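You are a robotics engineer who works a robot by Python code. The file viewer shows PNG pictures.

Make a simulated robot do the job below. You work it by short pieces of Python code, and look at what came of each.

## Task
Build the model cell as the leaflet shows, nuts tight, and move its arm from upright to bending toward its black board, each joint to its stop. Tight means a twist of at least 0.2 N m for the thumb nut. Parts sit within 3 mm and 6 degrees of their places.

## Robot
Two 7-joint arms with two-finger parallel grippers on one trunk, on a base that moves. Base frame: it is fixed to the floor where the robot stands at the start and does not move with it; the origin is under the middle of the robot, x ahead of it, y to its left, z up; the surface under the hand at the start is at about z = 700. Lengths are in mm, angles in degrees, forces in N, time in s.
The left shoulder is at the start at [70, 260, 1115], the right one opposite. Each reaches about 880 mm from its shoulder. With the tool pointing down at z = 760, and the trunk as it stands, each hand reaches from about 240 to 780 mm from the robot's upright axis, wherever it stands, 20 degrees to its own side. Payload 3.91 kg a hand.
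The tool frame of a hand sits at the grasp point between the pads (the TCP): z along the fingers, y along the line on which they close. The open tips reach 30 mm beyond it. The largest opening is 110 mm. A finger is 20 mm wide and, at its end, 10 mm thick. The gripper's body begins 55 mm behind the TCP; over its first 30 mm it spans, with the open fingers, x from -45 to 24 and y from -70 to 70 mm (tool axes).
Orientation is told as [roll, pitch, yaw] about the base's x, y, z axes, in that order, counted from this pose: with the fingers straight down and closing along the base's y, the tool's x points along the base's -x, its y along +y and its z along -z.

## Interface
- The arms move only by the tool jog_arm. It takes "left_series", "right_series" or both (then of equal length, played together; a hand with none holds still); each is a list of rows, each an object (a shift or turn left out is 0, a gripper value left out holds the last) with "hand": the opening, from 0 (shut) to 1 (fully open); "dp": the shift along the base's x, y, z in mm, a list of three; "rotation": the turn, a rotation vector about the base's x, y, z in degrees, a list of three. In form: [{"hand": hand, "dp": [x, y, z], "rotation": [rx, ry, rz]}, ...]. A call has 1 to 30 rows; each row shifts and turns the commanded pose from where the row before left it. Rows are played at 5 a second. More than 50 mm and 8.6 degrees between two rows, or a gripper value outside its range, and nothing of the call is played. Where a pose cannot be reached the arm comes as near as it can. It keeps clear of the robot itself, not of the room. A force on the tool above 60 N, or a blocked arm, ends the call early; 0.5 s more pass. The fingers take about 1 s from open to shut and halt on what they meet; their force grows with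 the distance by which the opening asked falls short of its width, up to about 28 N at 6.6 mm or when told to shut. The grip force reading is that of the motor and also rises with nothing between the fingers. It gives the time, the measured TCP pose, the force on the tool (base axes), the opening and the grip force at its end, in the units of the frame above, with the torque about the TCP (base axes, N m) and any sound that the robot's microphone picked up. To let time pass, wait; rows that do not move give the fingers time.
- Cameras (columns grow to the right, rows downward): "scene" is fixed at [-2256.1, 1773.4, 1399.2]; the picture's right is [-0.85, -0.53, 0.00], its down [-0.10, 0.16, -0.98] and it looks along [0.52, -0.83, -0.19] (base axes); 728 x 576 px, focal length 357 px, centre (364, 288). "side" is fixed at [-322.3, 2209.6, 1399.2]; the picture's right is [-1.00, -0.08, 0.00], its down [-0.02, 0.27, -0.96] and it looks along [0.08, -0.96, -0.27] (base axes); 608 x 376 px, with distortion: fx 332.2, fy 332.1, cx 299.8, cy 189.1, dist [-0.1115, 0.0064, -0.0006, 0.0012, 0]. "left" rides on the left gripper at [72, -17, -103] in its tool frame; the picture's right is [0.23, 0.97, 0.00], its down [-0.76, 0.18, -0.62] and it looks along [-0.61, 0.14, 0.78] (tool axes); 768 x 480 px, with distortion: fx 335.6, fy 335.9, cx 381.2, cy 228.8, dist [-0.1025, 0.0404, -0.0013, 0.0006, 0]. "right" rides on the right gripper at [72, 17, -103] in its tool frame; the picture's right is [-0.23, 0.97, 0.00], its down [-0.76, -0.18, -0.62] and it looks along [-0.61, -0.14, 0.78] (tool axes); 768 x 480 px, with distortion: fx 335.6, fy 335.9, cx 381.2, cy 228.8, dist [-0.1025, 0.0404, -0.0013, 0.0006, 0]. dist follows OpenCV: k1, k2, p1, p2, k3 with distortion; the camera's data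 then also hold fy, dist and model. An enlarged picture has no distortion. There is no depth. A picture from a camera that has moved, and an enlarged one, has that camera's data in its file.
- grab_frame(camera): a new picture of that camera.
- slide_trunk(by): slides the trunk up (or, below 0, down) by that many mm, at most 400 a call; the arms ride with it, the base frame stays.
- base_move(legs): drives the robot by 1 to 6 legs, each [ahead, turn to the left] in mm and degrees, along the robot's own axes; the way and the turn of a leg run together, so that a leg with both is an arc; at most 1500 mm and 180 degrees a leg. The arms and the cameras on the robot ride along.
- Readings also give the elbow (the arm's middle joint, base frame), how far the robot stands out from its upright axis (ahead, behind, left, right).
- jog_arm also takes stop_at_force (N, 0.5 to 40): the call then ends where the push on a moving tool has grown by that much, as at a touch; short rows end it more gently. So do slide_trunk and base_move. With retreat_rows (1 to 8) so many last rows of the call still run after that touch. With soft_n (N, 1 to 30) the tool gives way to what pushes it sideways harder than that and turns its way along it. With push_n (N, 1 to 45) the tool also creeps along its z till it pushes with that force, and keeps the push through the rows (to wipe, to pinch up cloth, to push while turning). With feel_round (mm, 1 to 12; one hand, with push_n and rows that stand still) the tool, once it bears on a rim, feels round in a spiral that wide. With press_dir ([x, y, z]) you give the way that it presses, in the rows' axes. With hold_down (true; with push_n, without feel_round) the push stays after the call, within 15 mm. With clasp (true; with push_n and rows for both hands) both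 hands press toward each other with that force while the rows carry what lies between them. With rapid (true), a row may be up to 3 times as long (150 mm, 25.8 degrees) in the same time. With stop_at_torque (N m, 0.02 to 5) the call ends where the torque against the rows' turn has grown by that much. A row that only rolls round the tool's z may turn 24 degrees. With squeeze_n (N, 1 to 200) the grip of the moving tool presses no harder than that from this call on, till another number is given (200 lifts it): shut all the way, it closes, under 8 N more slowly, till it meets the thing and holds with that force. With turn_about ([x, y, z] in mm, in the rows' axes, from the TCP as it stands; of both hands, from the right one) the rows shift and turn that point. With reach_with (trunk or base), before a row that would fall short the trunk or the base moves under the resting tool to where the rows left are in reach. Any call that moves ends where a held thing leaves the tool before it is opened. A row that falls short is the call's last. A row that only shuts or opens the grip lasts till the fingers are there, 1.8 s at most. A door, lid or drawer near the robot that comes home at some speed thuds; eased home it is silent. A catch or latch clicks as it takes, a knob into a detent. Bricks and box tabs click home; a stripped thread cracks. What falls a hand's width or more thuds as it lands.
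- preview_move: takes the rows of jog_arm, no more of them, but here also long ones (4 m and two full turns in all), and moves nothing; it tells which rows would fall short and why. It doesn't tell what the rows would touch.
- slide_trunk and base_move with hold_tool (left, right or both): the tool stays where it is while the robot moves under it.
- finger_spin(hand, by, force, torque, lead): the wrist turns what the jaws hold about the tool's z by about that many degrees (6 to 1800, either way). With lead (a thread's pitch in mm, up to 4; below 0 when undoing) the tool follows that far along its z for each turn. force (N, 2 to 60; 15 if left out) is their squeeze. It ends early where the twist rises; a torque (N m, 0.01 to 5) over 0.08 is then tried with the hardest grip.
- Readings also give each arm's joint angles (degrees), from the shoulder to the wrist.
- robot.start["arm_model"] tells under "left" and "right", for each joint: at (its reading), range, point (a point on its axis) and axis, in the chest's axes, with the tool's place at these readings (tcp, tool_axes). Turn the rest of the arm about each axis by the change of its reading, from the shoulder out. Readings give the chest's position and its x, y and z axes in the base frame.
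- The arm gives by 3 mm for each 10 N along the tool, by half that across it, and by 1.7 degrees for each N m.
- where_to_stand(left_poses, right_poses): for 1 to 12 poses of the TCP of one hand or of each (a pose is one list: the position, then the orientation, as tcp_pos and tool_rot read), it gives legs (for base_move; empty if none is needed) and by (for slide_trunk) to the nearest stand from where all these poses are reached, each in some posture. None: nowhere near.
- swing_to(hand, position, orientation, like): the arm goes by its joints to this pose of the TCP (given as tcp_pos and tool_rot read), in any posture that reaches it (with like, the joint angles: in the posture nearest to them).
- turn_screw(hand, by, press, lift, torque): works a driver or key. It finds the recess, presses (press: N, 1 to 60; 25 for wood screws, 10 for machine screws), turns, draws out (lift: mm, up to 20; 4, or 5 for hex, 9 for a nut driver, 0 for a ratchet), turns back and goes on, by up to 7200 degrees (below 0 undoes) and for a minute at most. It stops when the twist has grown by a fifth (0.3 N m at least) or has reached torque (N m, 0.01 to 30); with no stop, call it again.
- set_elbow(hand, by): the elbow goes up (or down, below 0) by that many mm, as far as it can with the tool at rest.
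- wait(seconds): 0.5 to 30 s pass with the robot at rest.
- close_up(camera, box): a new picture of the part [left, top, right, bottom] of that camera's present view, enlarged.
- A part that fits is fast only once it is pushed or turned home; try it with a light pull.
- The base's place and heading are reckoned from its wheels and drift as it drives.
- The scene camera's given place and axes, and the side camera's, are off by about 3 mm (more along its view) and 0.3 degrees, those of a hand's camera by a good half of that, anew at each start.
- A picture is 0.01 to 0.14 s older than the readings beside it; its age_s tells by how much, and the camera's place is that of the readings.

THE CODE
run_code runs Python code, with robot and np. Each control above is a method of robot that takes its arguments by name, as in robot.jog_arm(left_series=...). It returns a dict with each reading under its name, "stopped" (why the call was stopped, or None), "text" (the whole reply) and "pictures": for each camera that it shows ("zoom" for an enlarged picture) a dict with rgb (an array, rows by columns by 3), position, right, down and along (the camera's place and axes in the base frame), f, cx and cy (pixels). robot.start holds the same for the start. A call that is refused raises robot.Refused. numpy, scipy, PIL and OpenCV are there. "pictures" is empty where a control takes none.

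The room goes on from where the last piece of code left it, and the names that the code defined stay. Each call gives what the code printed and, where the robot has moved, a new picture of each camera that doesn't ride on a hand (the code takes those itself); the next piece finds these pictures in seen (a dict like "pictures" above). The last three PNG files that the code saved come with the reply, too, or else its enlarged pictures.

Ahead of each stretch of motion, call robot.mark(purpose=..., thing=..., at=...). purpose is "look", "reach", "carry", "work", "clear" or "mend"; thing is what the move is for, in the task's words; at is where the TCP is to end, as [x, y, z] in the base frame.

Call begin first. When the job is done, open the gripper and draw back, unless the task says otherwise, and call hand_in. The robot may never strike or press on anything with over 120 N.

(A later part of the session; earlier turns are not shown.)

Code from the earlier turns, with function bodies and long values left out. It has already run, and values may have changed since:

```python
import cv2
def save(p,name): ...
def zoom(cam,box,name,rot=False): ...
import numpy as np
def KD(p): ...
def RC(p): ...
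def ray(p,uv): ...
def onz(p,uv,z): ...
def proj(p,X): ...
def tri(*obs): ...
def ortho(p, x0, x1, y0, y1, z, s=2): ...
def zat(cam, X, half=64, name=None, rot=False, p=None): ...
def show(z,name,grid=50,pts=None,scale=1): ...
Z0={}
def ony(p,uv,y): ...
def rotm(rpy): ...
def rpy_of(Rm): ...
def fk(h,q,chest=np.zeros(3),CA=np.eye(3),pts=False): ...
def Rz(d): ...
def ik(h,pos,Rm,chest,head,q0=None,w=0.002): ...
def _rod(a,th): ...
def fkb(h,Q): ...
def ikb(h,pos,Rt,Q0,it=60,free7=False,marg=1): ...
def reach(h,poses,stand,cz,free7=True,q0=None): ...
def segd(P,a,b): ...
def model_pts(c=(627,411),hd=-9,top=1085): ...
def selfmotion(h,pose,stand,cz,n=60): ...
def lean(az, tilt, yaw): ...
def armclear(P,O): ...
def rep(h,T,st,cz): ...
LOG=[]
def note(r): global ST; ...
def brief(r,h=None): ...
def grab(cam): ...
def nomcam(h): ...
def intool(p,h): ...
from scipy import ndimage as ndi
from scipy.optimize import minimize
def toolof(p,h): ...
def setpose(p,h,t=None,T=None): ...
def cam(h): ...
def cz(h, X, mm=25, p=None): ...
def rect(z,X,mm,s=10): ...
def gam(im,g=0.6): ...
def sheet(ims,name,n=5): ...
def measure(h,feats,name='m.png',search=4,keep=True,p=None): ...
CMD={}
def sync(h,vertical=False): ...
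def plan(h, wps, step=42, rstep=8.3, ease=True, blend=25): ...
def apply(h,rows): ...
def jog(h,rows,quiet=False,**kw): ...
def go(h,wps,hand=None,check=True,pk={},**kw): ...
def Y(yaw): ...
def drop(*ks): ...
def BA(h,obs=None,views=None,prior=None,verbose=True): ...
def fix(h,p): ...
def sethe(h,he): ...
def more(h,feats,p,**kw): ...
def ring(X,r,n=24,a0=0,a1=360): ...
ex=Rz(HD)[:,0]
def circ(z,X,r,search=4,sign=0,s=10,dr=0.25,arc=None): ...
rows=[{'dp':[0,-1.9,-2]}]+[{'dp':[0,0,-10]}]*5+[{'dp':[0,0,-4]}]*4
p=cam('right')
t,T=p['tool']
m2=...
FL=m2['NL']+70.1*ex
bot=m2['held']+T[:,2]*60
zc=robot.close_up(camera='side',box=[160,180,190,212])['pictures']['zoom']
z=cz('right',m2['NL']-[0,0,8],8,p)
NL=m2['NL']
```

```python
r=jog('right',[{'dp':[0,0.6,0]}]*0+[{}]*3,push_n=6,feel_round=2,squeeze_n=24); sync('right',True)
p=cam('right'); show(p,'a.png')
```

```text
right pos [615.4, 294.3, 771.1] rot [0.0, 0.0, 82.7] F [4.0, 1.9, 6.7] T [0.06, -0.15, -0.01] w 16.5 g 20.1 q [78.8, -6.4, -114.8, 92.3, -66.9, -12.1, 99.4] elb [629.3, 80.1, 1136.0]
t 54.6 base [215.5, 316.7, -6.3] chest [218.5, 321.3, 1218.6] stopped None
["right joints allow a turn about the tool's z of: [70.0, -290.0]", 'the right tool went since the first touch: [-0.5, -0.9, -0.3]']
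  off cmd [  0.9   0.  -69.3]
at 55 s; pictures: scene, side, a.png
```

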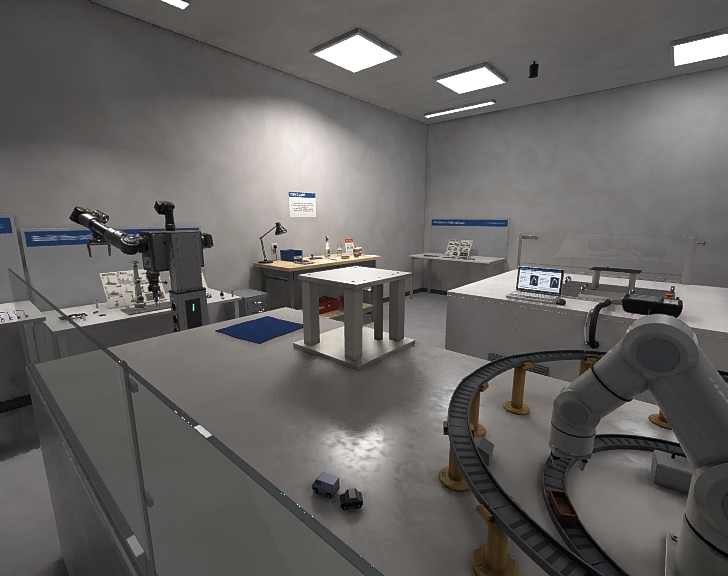

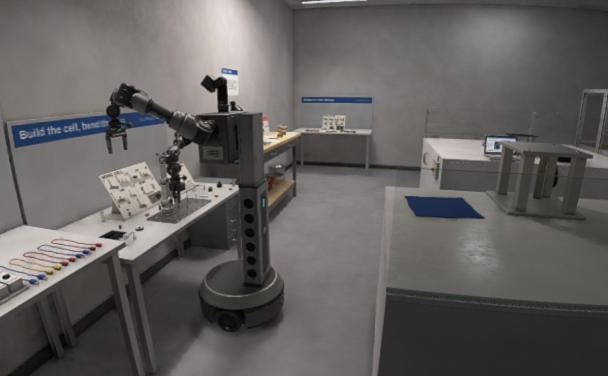

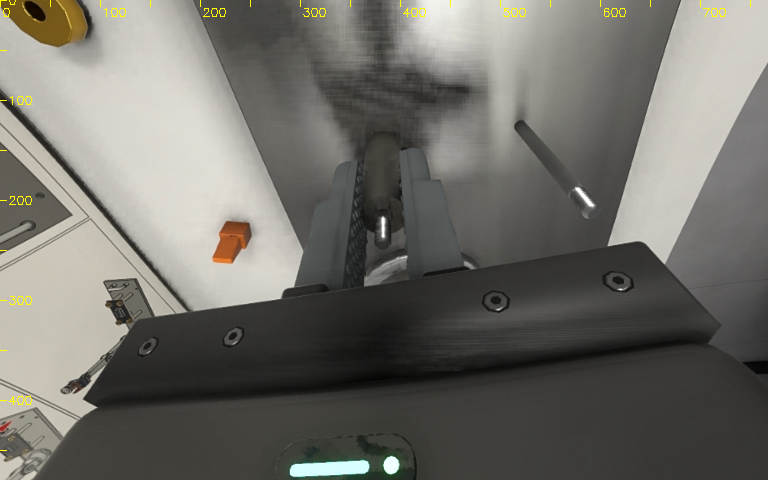

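```python
m2=measure('right',{'NL':((545,307,789),2,0,.1),'FL':((614,295,789),2,0,.1)},p=p,search=4)
print(p['tool'][0])
he,PT,cp=BA('right'); sethe('right',he)
p=setpose(p,'right'); fix('right',p)
robot.mark(purpose='clear',thing='spacer',at=[614,295,850])
r=jog('right',[{'hand':40/110}],quiet=True)
robot.mark(purpose='reach',thing='spacer',at=[398,-262,764])
c=CMD['right'][0]
r=go('right',[((c[0],c[1],855),None),((580,150,870),None),((500,-120,850),Y(-265)),((398,-262,825),Y(-250))])
p=cam('right'); show(p,'a.png')
```

```text
NL [546.38 304.42 789.  ] r 2.30
FL [613.38 296.93 789.  ] r 1.93
[612.66 295.61 771.3 ]
HE [-0.35 -0.55 -0.01  0.28 -0.   -0.14] +- [0.69 0.63 1.7  0.12 0.1  0.14]
views [[-0.12 -0.26  0.25 -0.05  0.02  0.04]
 [ 0.73  0.1  -0.25  0.   -0.06  0.02]
 [-0.52  0.72  0.03  0.03  0.01  0.03]
 [ 0.07 -0.45 -0.11 -0.01 -0.01 -0.06]
 [-0.36  0.21  0.23  0.    0.    0.  ]
 [-0.01  1.23  0.44  0.03  0.01 -0.02]
 [ 0.73 -0.35 -0.36 -0.01 -0.02  0.01]
 [-0.08 -0.48 -0.22 -0.01 -0.    0.01]
 [-0.34 -0.41 -0.    0.    0.    0.01]]
FL [612.71 295.96 789.59] +- [0.65 0.75 2.02] res [0.02, 0.01, 0.03]
FR [594.15 181.73 789.14] +- [0.48 0.55 1.93] res [0.03, 0.03]
NL [541.45 312.07 779.89] +- [0.87 1.75 2.77] res [0.08, 0.06, 0.04, 0.04]
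nut3 [727.85 185.08 714.7 ] +- [0.71 0.71 2.13] res [0.05, 0.08, 0.12]
pFR [588.54 117.57 722.3 ] +- [0.45 0.52 1.99] res [0.11, 0.12, 0.22]
pNR [509.97 130.14 721.86] +- [0.58 0.59 2.12] res [0.06, 0.06]
sFR [638.82 145.   714.24] +- [0.51 0.56 2.04] res [0.05, 0.04, 0.05]
spA [610.07  49.77 761.11] +- [0.46 0.52 2.01] res [0.1, 0.11, 0.02]
spB [466.86 -34.71 760.35] +- [0.58 0.63 2.02] res [0.03, 0.07, 0.04]
right pos [396.2, -264.1, 822.7] rot [-0.1, 0.1, 108.6] F [-0.1, -0.5, 0.2] T [-0.02, 0.0, 0.01] w 40.4 g 0.0 q [87.4, 96.2, -119.1, 118.4, -61.3, -14.3, -6.8] elb [199.1, -321.0, 1203.3]
t 59.6 base [215.4, 316.8, -6.3] chest [218.4, 321.0, 1218.2] stopped None
["right joints allow a turn about the tool's z of: [180.0, -160.0]"]
  off cmd [-1.8 -2.1 -2.3]
at 60 s; pictures: scene, side, m.png, a.png
```

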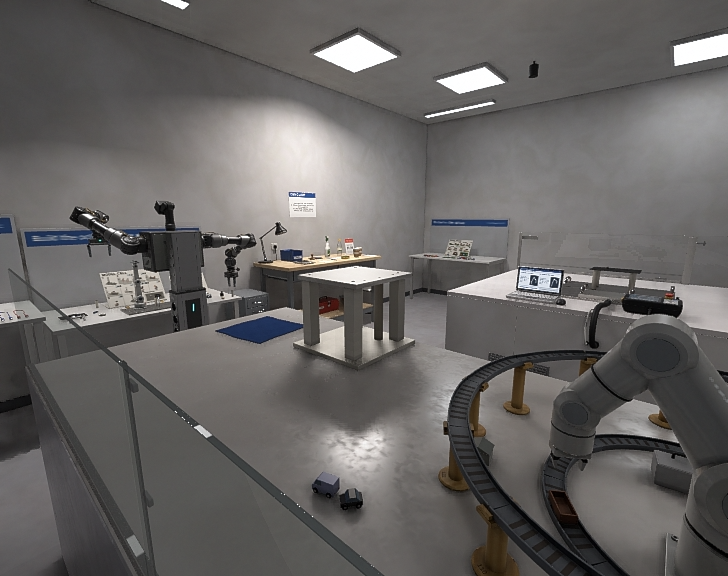

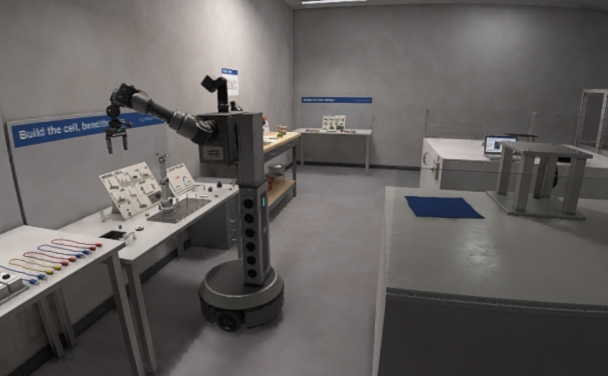

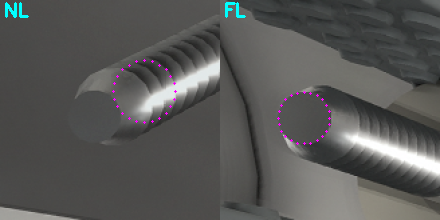

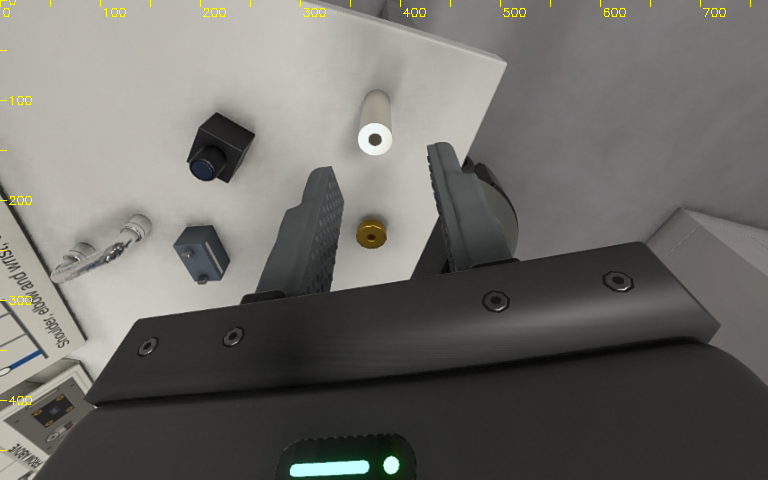

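```python
drop('NL'); sync('right',True)
m=measure('right',{'spC':((398,-262,760.5),3.6,0,.06),'nut2':((393,-155,714),12.4,0,.04)},p=p,search=5)
Z0['c_cam']=cz('right',(496,-226,725),32,p); Z0['c_gb']=cz('right',(536,-122,720),35,p)
for k in('c_cam','c_gb'): Z0[k]['rgb']=gam(Z0[k]['rgb'])
show(Z0['c_cam'],'a.png'); show(Z0['c_gb'],'b.png')
fix('right',p); X=m['spC']
r=go('right',[((X[0],X[1],764),None)],pk={'step':25})
p=cam('right')
m=measure('right',{'spC':(X,3.6,0,.06),'o':(X,9,0,.04)},p=p,search=3); drop('o'); t,T=p['tool']; print(t,'in tool',T.T@(m['spC']-t))
```

```text
spC [ 399.23 -264.2   760.5 ] r 3.60
nut2 [ 393.97 -157.99  714.  ] r 12.53
right pos [400.2, -263.8, 764.5] rot [0.0, 0.1, 108.6] F [0.5, -0.2, -0.2] T [-0.03, -0.04, -0.01] w 40.4 g 0.0 q [79.5, 88.7, -126.3, 111.1, -45.2, -15.6, -9.1] elb [243.2, -326.7, 1194.7]
t 60.9 base [215.4, 316.8, -6.3] chest [218.1, 321.0, 1218.2] stopped None
["right joints allow a turn about the tool's z of: [180.0, -160.0]"]
  off cmd [0.97 0.4  0.5 ]
spC [ 398.71 -264.79  760.5 ] r 3.62
o [ 398.7  -264.83  760.5 ] r 9.03
[ 399.41 -264.84  763.66] in tool [-0.28  0.64  3.15]
at 61 s; pictures: scene, side, a.png, b.png, m.png
```

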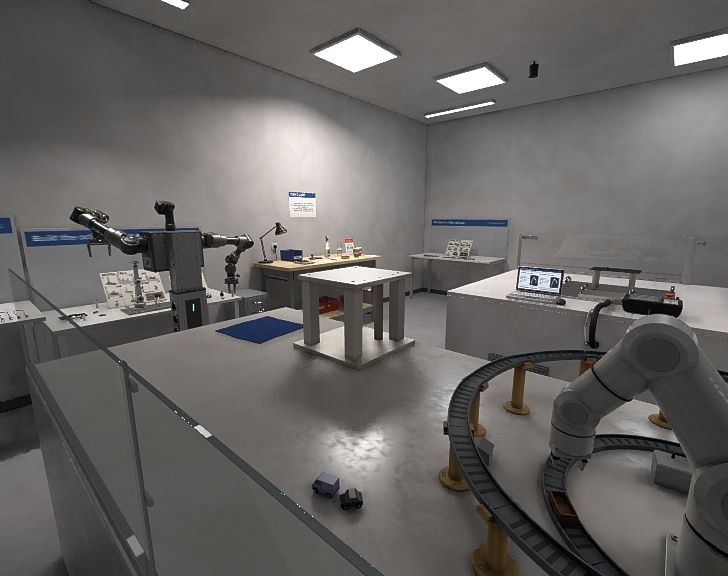

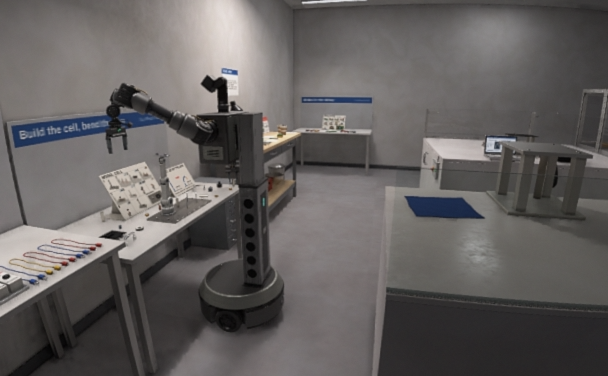

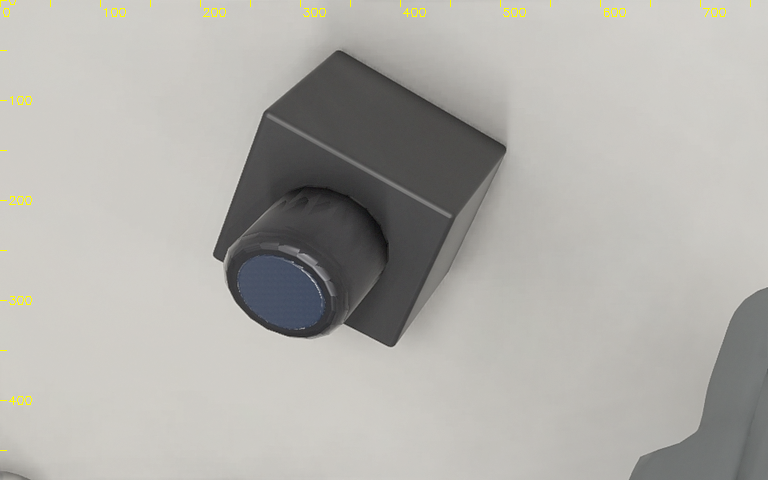

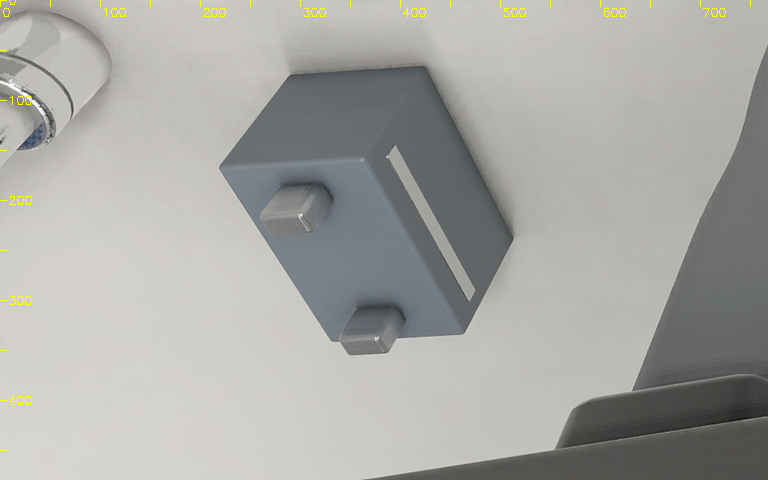

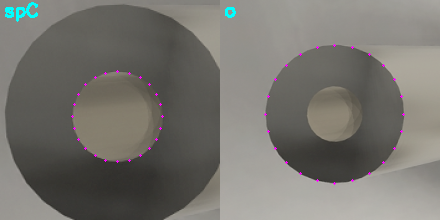

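```python
r=jog('right',[{'hand':0}],squeeze_n=6)
assert 15<r['right_grip_width']<19.5
p=cam('right'); fix('right',p)
robot.mark(purpose='carry',thing='spacer',at=[544,307,776])
r=go('right',[((402,-260,800),None),((520,-60,875),Y(-262)),((545,250,878),Y(-279)),((543.7,307.3,858),None)],squeeze_n=20)
p=cam('right'); show(p,'a.png'); t,T=p['tool']
m=measure('right',{'FL':((613,296,789),2,0,.1),'held':(t+T@np.array([0,0,3.1]),9,0,.04),'sNL':((524,487,714),5,0,.08)},p=p,search=3); drop('held')
print('tool',t,'held',T.T@(m['held']-t))
NL=m['FL']-70.1*ex; bot=m['held']+T[:,2]*60; print('NL',NL,'bot',bot)
z=cz('right',(544,307,750),22,p); z['rgb']=gam(z['rgb'])
show(z,'b.png',pts=np.vstack([ring([NL[0],NL[1],714],3,7,170,350),ring([NL[0],NL[1],740],3,2,-12,168),ring([NL[0],NL[1],765],3,2,-12,168),ring(bot,9,13,170,350)]),scale=1.5)
```

```text
right pos [400.5, -263.7, 764.4] rot [0.1, 0.1, 108.9] F [-0.3, 0.7, 0.0] T [-0.01, -0.05, 0.02] w 16.6 g 7.0 q [79.4, 88.6, -126.1, 111.1, -45.5, -15.5, -9.3] elb [244.6, -323.6, 1191.6]
t 63.1 base [215.4, 316.8, -6.3] chest [218.3, 321.0, 1218.2] stopped None
["right joints allow a turn about the tool's z of: [180.0, -160.0]"]
  off cmd [1.27 0.5  0.4 ]
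right pos [542.5, 308.4, 857.6] rot [0.3, 0.4, 81.2] F [0.1, 0.0, -0.5] T [0.0, 0.01, -0.01] w 16.1 g 16.8 q [89.2, -10.4, -111.3, 113.4, -70.8, -8.7, 124.6] elb [632.0, 109.1, 1204.0]
t 67.0 base [215.4, 316.8, -6.3] chest [217.3, 321.3, 1220.3] stopped None
["right joints allow a turn about the tool's z of: [50.0, -300.0]"]
  off cmd [-1.2  1.1 -0.4]
FL [614.54 296.07 789.  ] r 1.94
held [541.82 306.5  853.71] r 9.00
sNL [523.66 488.76 714.  ] r 4.93
tool [541.72 306.49 856.81] held [-0.04 -0.11  3.1 ]
NL [545.38 307.5  789.  ] bot [541.57 306.27 793.71]
at 67 s; pictures: scene, side, a.png, m.png, b.png
```

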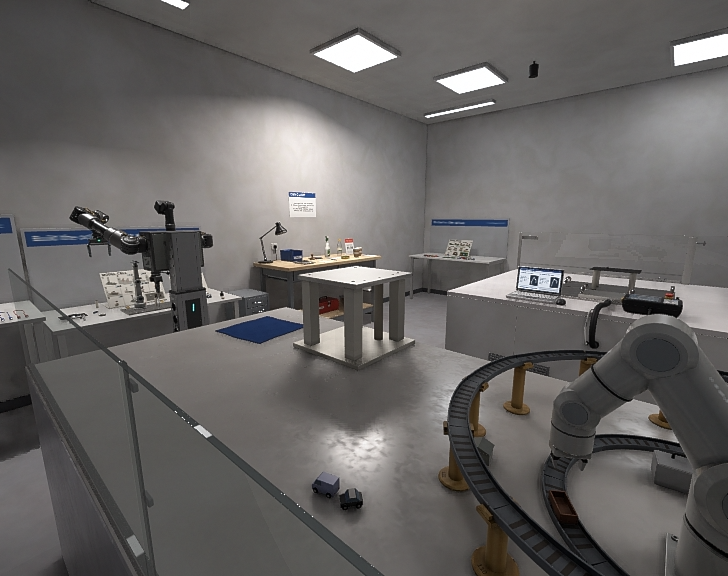

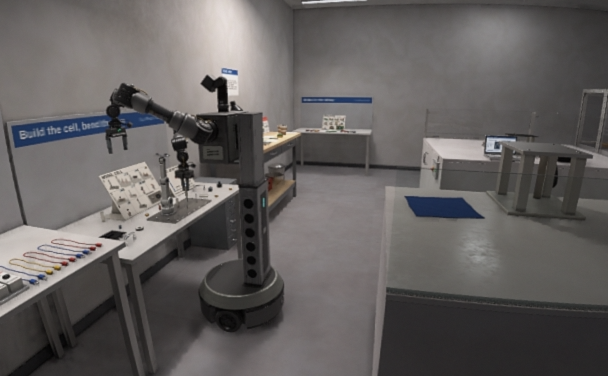

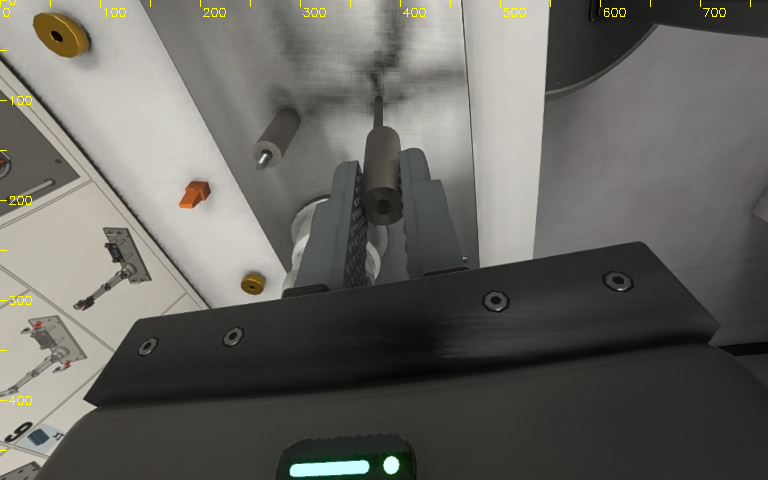

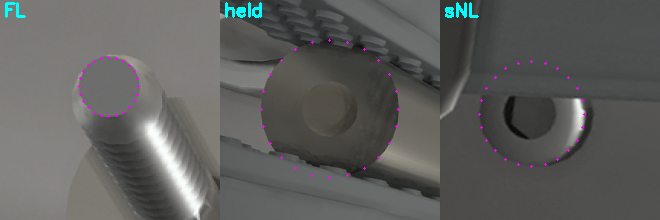

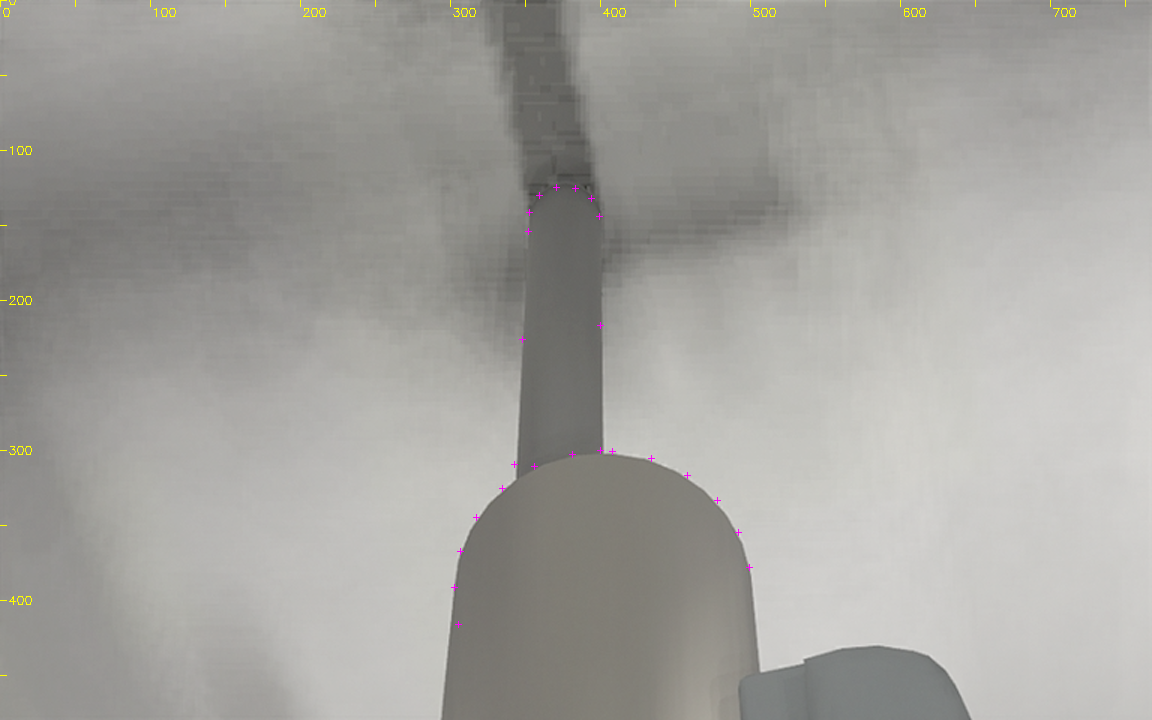

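```python
drop('sNL'); fix('right',p)
rows=[{'dp':[3.33,0.75,-1],'rotation':[-0.22,-0.3,0]},{'dp':[0,0,-2]},{'dp':[0,0,-3]}]+[{'dp':[0,0,-10]}]*7+[{'dp':[0,0,-3]}]*3
r=jog('right',rows,stop_at_force=5); sync('right',True)
p=cam('right'); show(p,'a.png')
```

```text
right pos [546.0, 309.2, 839.1] rot [-0.1, 0.6, 81.2] F [-3.0, -0.3, 0.0] T [-0.01, 0.12, -0.03] w 16.1 g 16.5 q [87.1, -10.9, -113.0, 110.6, -70.3, -10.1, 122.4] elb [631.1, 111.8, 1189.1]
t 69.0 base [215.4, 316.8, -6.3] chest [217.3, 321.4, 1220.8] stopped stopped in row 6 (right hand): the force on the tool changed by as much as was asked; the commanded pose now lies on the row's line, as far along as the tool got
["right joints allow a turn about the tool's z of: [50.0, -300.0]", "stopped in row 6 (right hand): the force on the tool changed by as much as was asked; the commanded pose now lies on the row's line, as far along as the tool got"]
  off cmd [ 0.95  1.96 67.29]
at 69 s; pictures: scene, side, a.png
```

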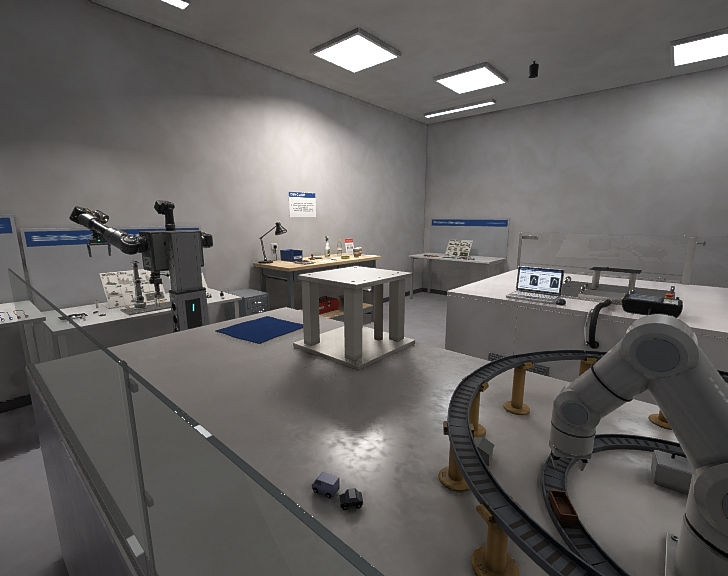

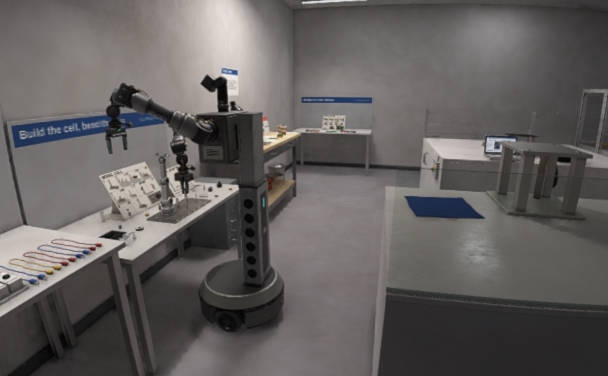

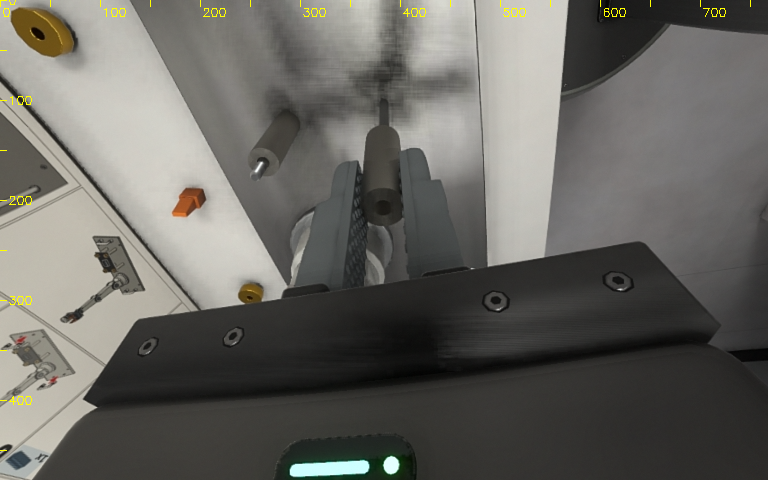

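```python
t,T=p['tool']
m=measure('right',{'FL':((613.5,296,789),2,0,.1),'held':(t+T@np.array([0,0,3.1]),9,0,.04)},p=p,search=3); drop('held')
print('tool',t,'held',T.T@(m['held']-t),rpy_of(T))
NL=m['FL']-70.2*ex; bot=m['held']+T[:,2]*60; print('NL',NL,'bot',bot)
z=cz('right',(544,307,750),18,p); z['rgb']=gam(z['rgb'])
show(z,'b.png',pts=np.vstack([ring([NL[0],NL[1],714],3,7,170,350),ring([NL[0],NL[1],740],3,2,-12,168),ring([NL[0],NL[1],776],9,13,170,350)]),scale=1.5)
```

```text
FL [613.77 296.53 789.  ] r 1.94
held [545.85 309.62 835.62] r 8.94
tool [545.56 309.3  838.72] held [-0.39 -0.23  3.1 ] [-0.07  0.64 81.44]
NL [544.51 307.97 789.  ] bot [545.82 308.95 775.62]
at 69 s; pictures: m.png, b.png
```

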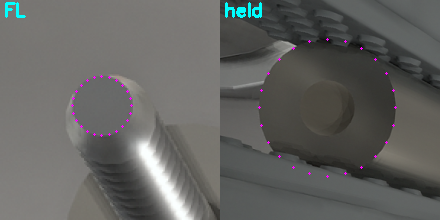

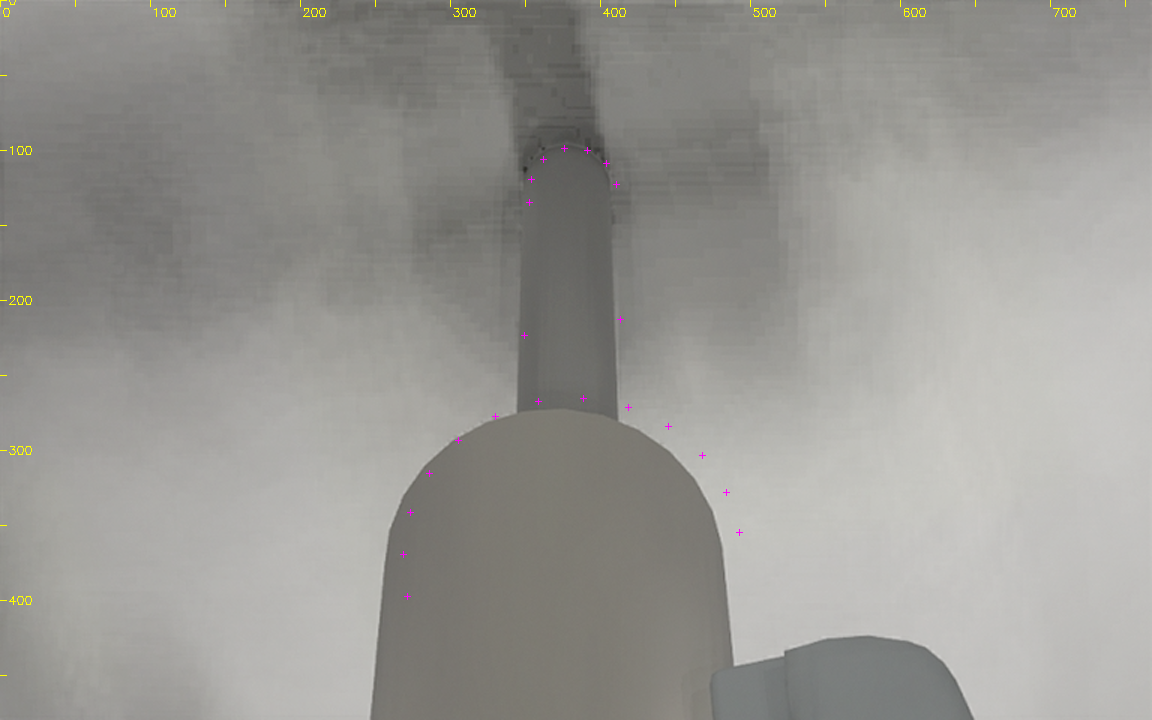

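```python
rows=[{'dp':[-1.3,-1.3,0.5]},{},{'dp':[0,0,-2]},{'dp':[0,0,-3]}]+[{'dp':[0,0,-10]}]*5+[{'dp':[0,0,-3]}]*4
r=jog('right',rows,stop_at_force=6); sync('right',True)
p=cam('right'); show(p,'a.png')
```

```text
right pos [546.3, 308.3, 839.8] rot [-0.2, 0.4, 81.3] F [-0.4, 0.1, 1.0] T [-0.03, 0.05, 0.03] w 16.1 g 16.9 q [87.1, -10.8, -112.9, 111.0, -70.5, -10.6, 122.7] elb [631.1, 111.8, 1189.1]
t 70.5 base [215.4, 316.8, -6.3] chest [217.6, 321.5, 1220.8] stopped stopped in row 5 (right hand): the force on the tool changed by as much as was asked; the commanded pose now lies on the row's line, as far along as the tool got
["right joints allow a turn about the tool's z of: [50.0, -300.0]", "stopped in row 5 (right hand): the force on the tool changed by as much as was asked; the commanded pose now lies on the row's line, as far along as the tool got"]
  off cmd [ 1.6  0.4 67.2]
at 71 s; pictures: scene, side, a.png
```

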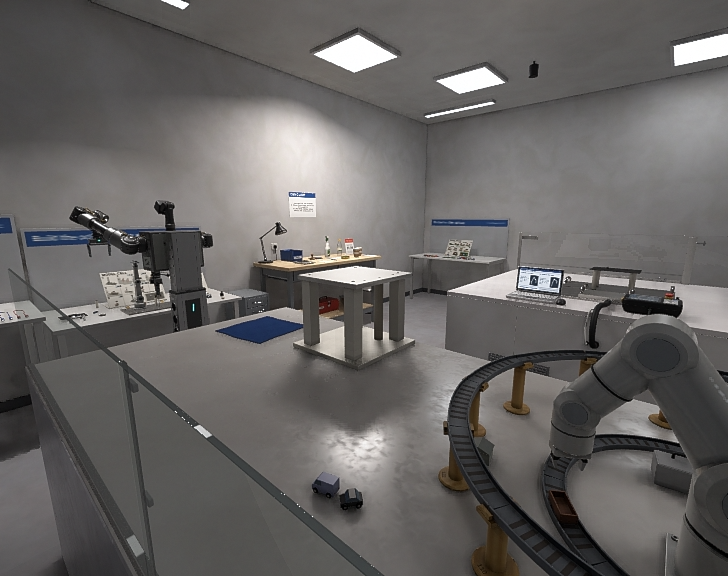

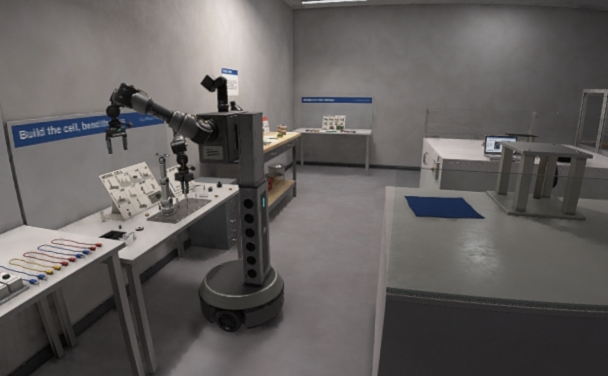

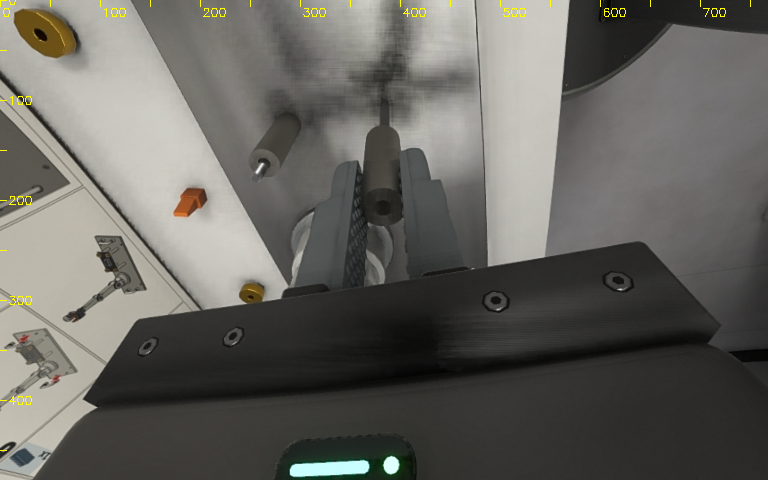

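```python
t,T=p['tool']
m=measure('right',{'FL':((613.5,296,789),2,0,.1),'held':(t+T@np.array([0,0,3.1]),9,0,.04)},p=p,search=3); drop('held')
print('tool',t,'held',T.T@(m['held']-t),rpy_of(T))
NL=m['FL']-70.0*ex; bot=m['held']+T[:,2]*60; print('NL',NL,'bot',bot)
z=cz('right',(544,307,750),18,p); z['rgb']=gam(z['rgb'])
show(z,'b.png',pts=np.vstack([ring([NL[0],NL[1],714],3,7,170,350),ring([NL[0],NL[1],740],3,2,-12,168),ring([NL[0],NL[1],776],9,13,170,350)]),scale=1.5)
```

```text
FL [614.24 296.19 789.  ] r 1.94
held [545.56 308.19 836.39] r 8.98
tool [545.24 307.82 839.49] held [-0.43 -0.25  3.1 ] [-0.29  0.4  81.33]
NL [545.17 307.6  789.  ] bot [545.79 307.73 776.39]
at 71 s; pictures: m.png, b.png
```

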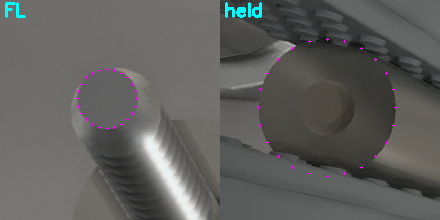

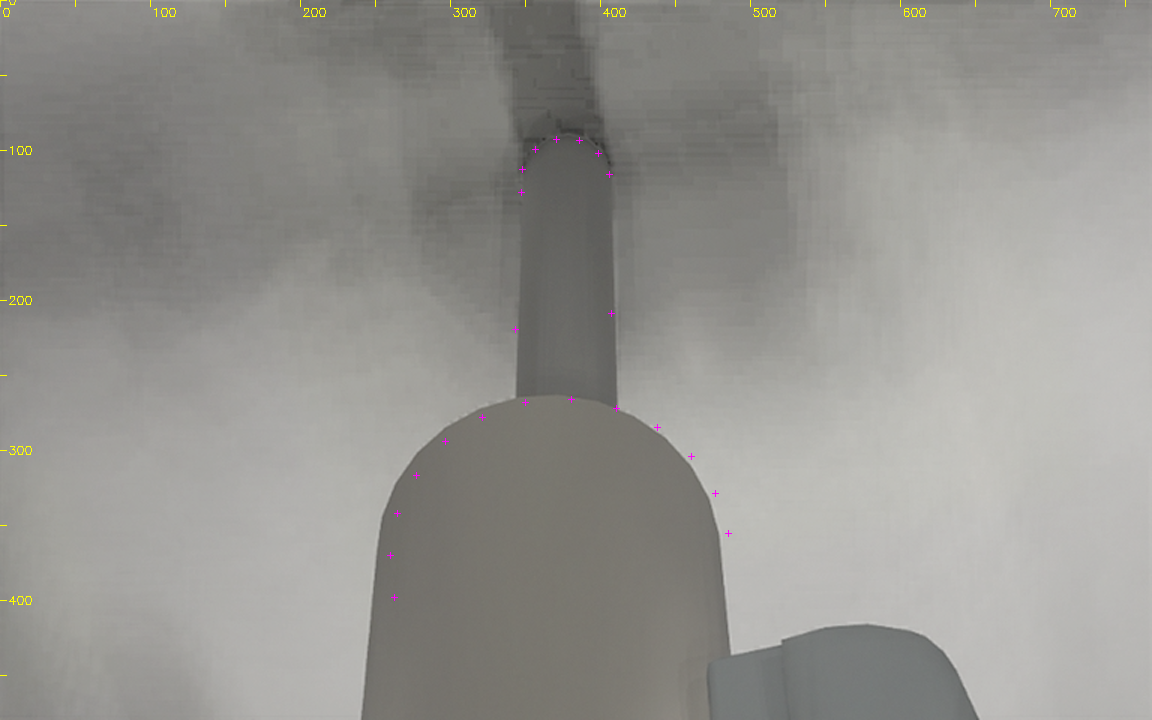

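```python
rows=[{'dp':[-1.1,0,0.5]},{},{'dp':[0,0,-2]},{'dp':[0,0,-3]}]+[{'dp':[0,0,-10]}]*5+[{'dp':[0,0,-3]}]*4
r=jog('right',rows,stop_at_force=6); sync('right',True)
p=cam('right'); show(p,'a.png')
```

```text
right pos [545.1, 307.4, 839.0] rot [-0.2, 0.2, 81.3] F [-0.5, 1.8, -0.5] T [0.11, 0.01, 0.01] w 16.1 g 16.5 q [86.9, -10.6, -112.9, 111.3, -70.5, -10.9, 122.7] elb [631.0, 111.1, 1188.6]
t 72.0 base [215.4, 316.8, -6.3] chest [218.1, 321.3, 1220.1] stopped stopped in row 5 (right hand): the force on the tool changed by as much as was asked; the commanded pose now lies on the row's line, as far along as the tool got
["right joints allow a turn about the tool's z of: [50.0, -300.0]", "stopped in row 5 (right hand): the force on the tool changed by as much as was asked; the commanded pose now lies on the row's line, as far along as the tool got"]
  off cmd [-0.1 -0.9 65.7]
at 72 s; pictures: scene, side, a.png
```

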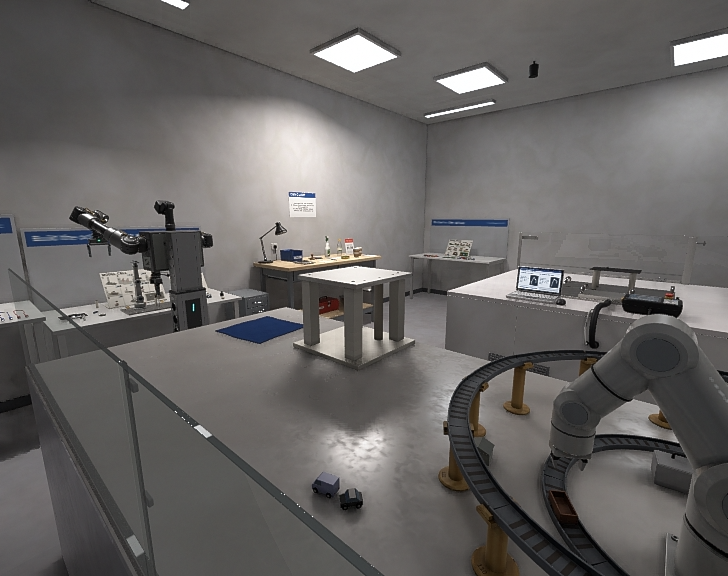

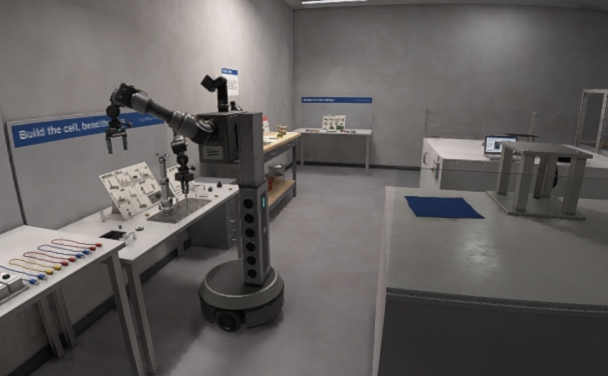

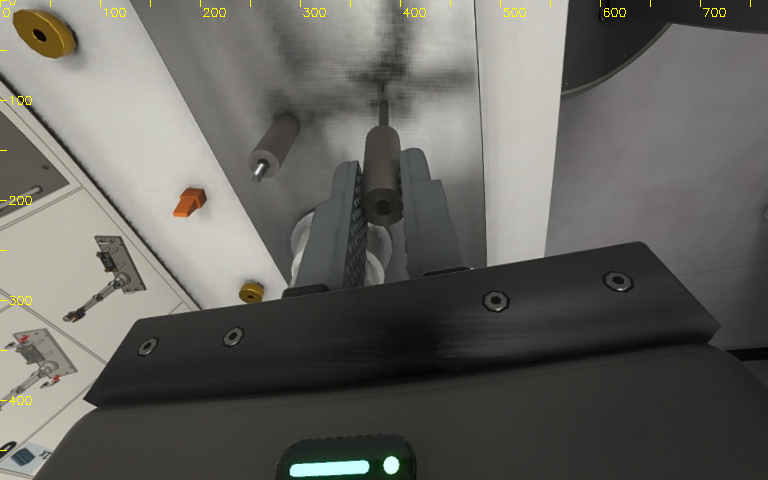

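```python
t,T=p['tool']
m=measure('right',{'FL':((613.5,296,789),2,0,.1),'held':(t+T@np.array([0,0,3.1]),9,0,.04)},p=p,search=3); drop('held')
print('tool',t,'held',T.T@(m['held']-t),rpy_of(T))
NL=m['FL']-70.0*ex; bot=m['held']+T[:,2]*60; print('NL',NL,'bot',bot)
z=cz('right',(544,307,750),18,p); z['rgb']=gam(z['rgb'])
show(z,'b.png',pts=np.vstack([ring([NL[0],NL[1],714],3,7,170,350),ring([NL[0],NL[1],740],3,2,-12,168),ring([NL[0],NL[1],776],9,13,170,350)]),scale=1.5)
r=jog('right',[{'dp':[0,0.6,0]}]+[{}]*5,push_n=5,soft_n=1); sync('right',True)
```

```text
FL [613.64 295.21 789.  ] r 1.94
held [544.22 306.65 836.64] r 9.01
tool [543.92 306.31 839.74] held [-0.4  -0.23  3.1 ] [-0.21  0.26 81.36]
NL [544.57 306.62 789.  ] bot [544.4  306.35 776.64]
right pos [545.2, 307.7, 839.0] rot [-0.3, 0.4, 81.3] F [0.0, 0.3, 6.5] T [0.02, 0.0, 0.01] w 16.1 g 16.8 q [86.9, -10.8, -112.9, 111.0, -70.6, -10.7, 122.7] elb [629.6, 111.8, 1186.6]
t 73.5 base [215.4, 316.8, -6.3] chest [217.8, 321.1, 1220.2] stopped None
["right joints allow a turn about the tool's z of: [50.0, -300.0]"]
  off cmd [ 0.1 -0.3  0. ]
at 73 s; pictures: scene, side, m.png, b.png
```

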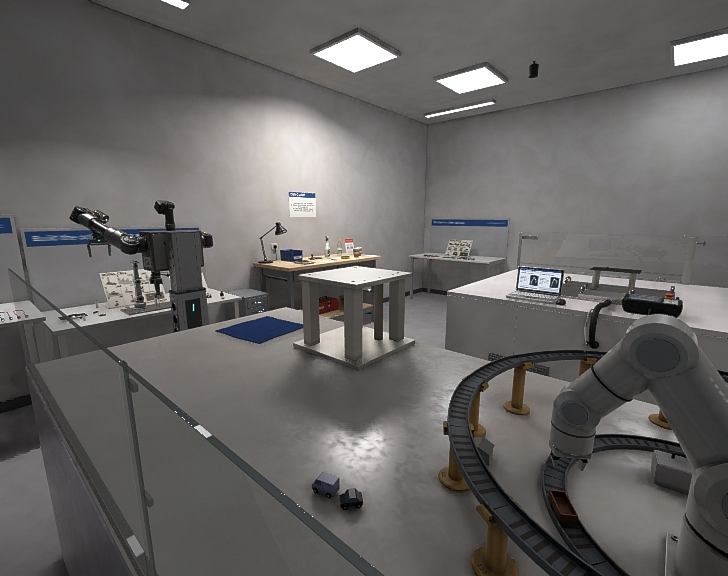

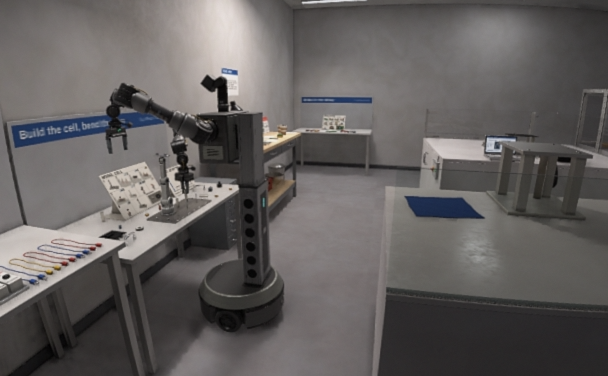

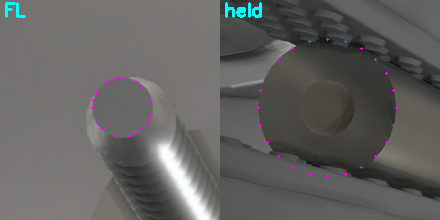

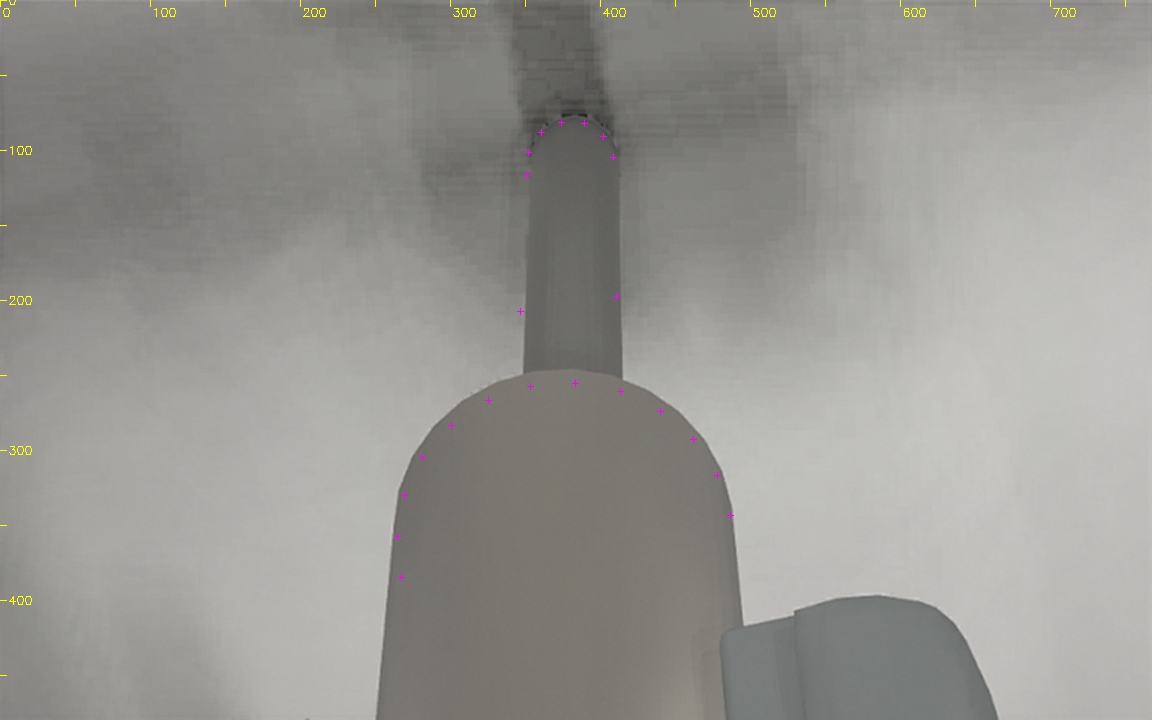

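```python
r=jog('right',[{}]*3,push_n=8,feel_round=1.5,squeeze_n=24); sync('right',True)
p=cam('right'); show(p,'a.png')
```

```text
right pos [545.0, 308.7, 775.7] rot [-0.2, 0.7, 81.4] F [0.4, -0.8, 0.3] T [0.01, 0.01, -0.03] w 16.0 g 27.2 q [79.2, -11.3, -118.4, 102.8, -67.4, -15.9, 115.8] elb [621.2, 116.0, 1135.9]
t 82.3 base [215.4, 316.8, -6.3] chest [218.2, 320.9, 1220.0] stopped stopped in row 3 (right hand): it sank and bears again, or is held from two sides; the commanded pose is now the measured one
["right joints allow a turn about the tool's z of: [60.0, -290.0]", 'the right tool went since the first touch: [0.2, 0.5, -63.9]', 'stopped in row 3 (right hand): it sank and bears again, or is held from two sides; the commanded pose is now the measured one']
  off cmd [ -0.2   1.  -63.3]
at 82 s; pictures: scene, side, a.png
```

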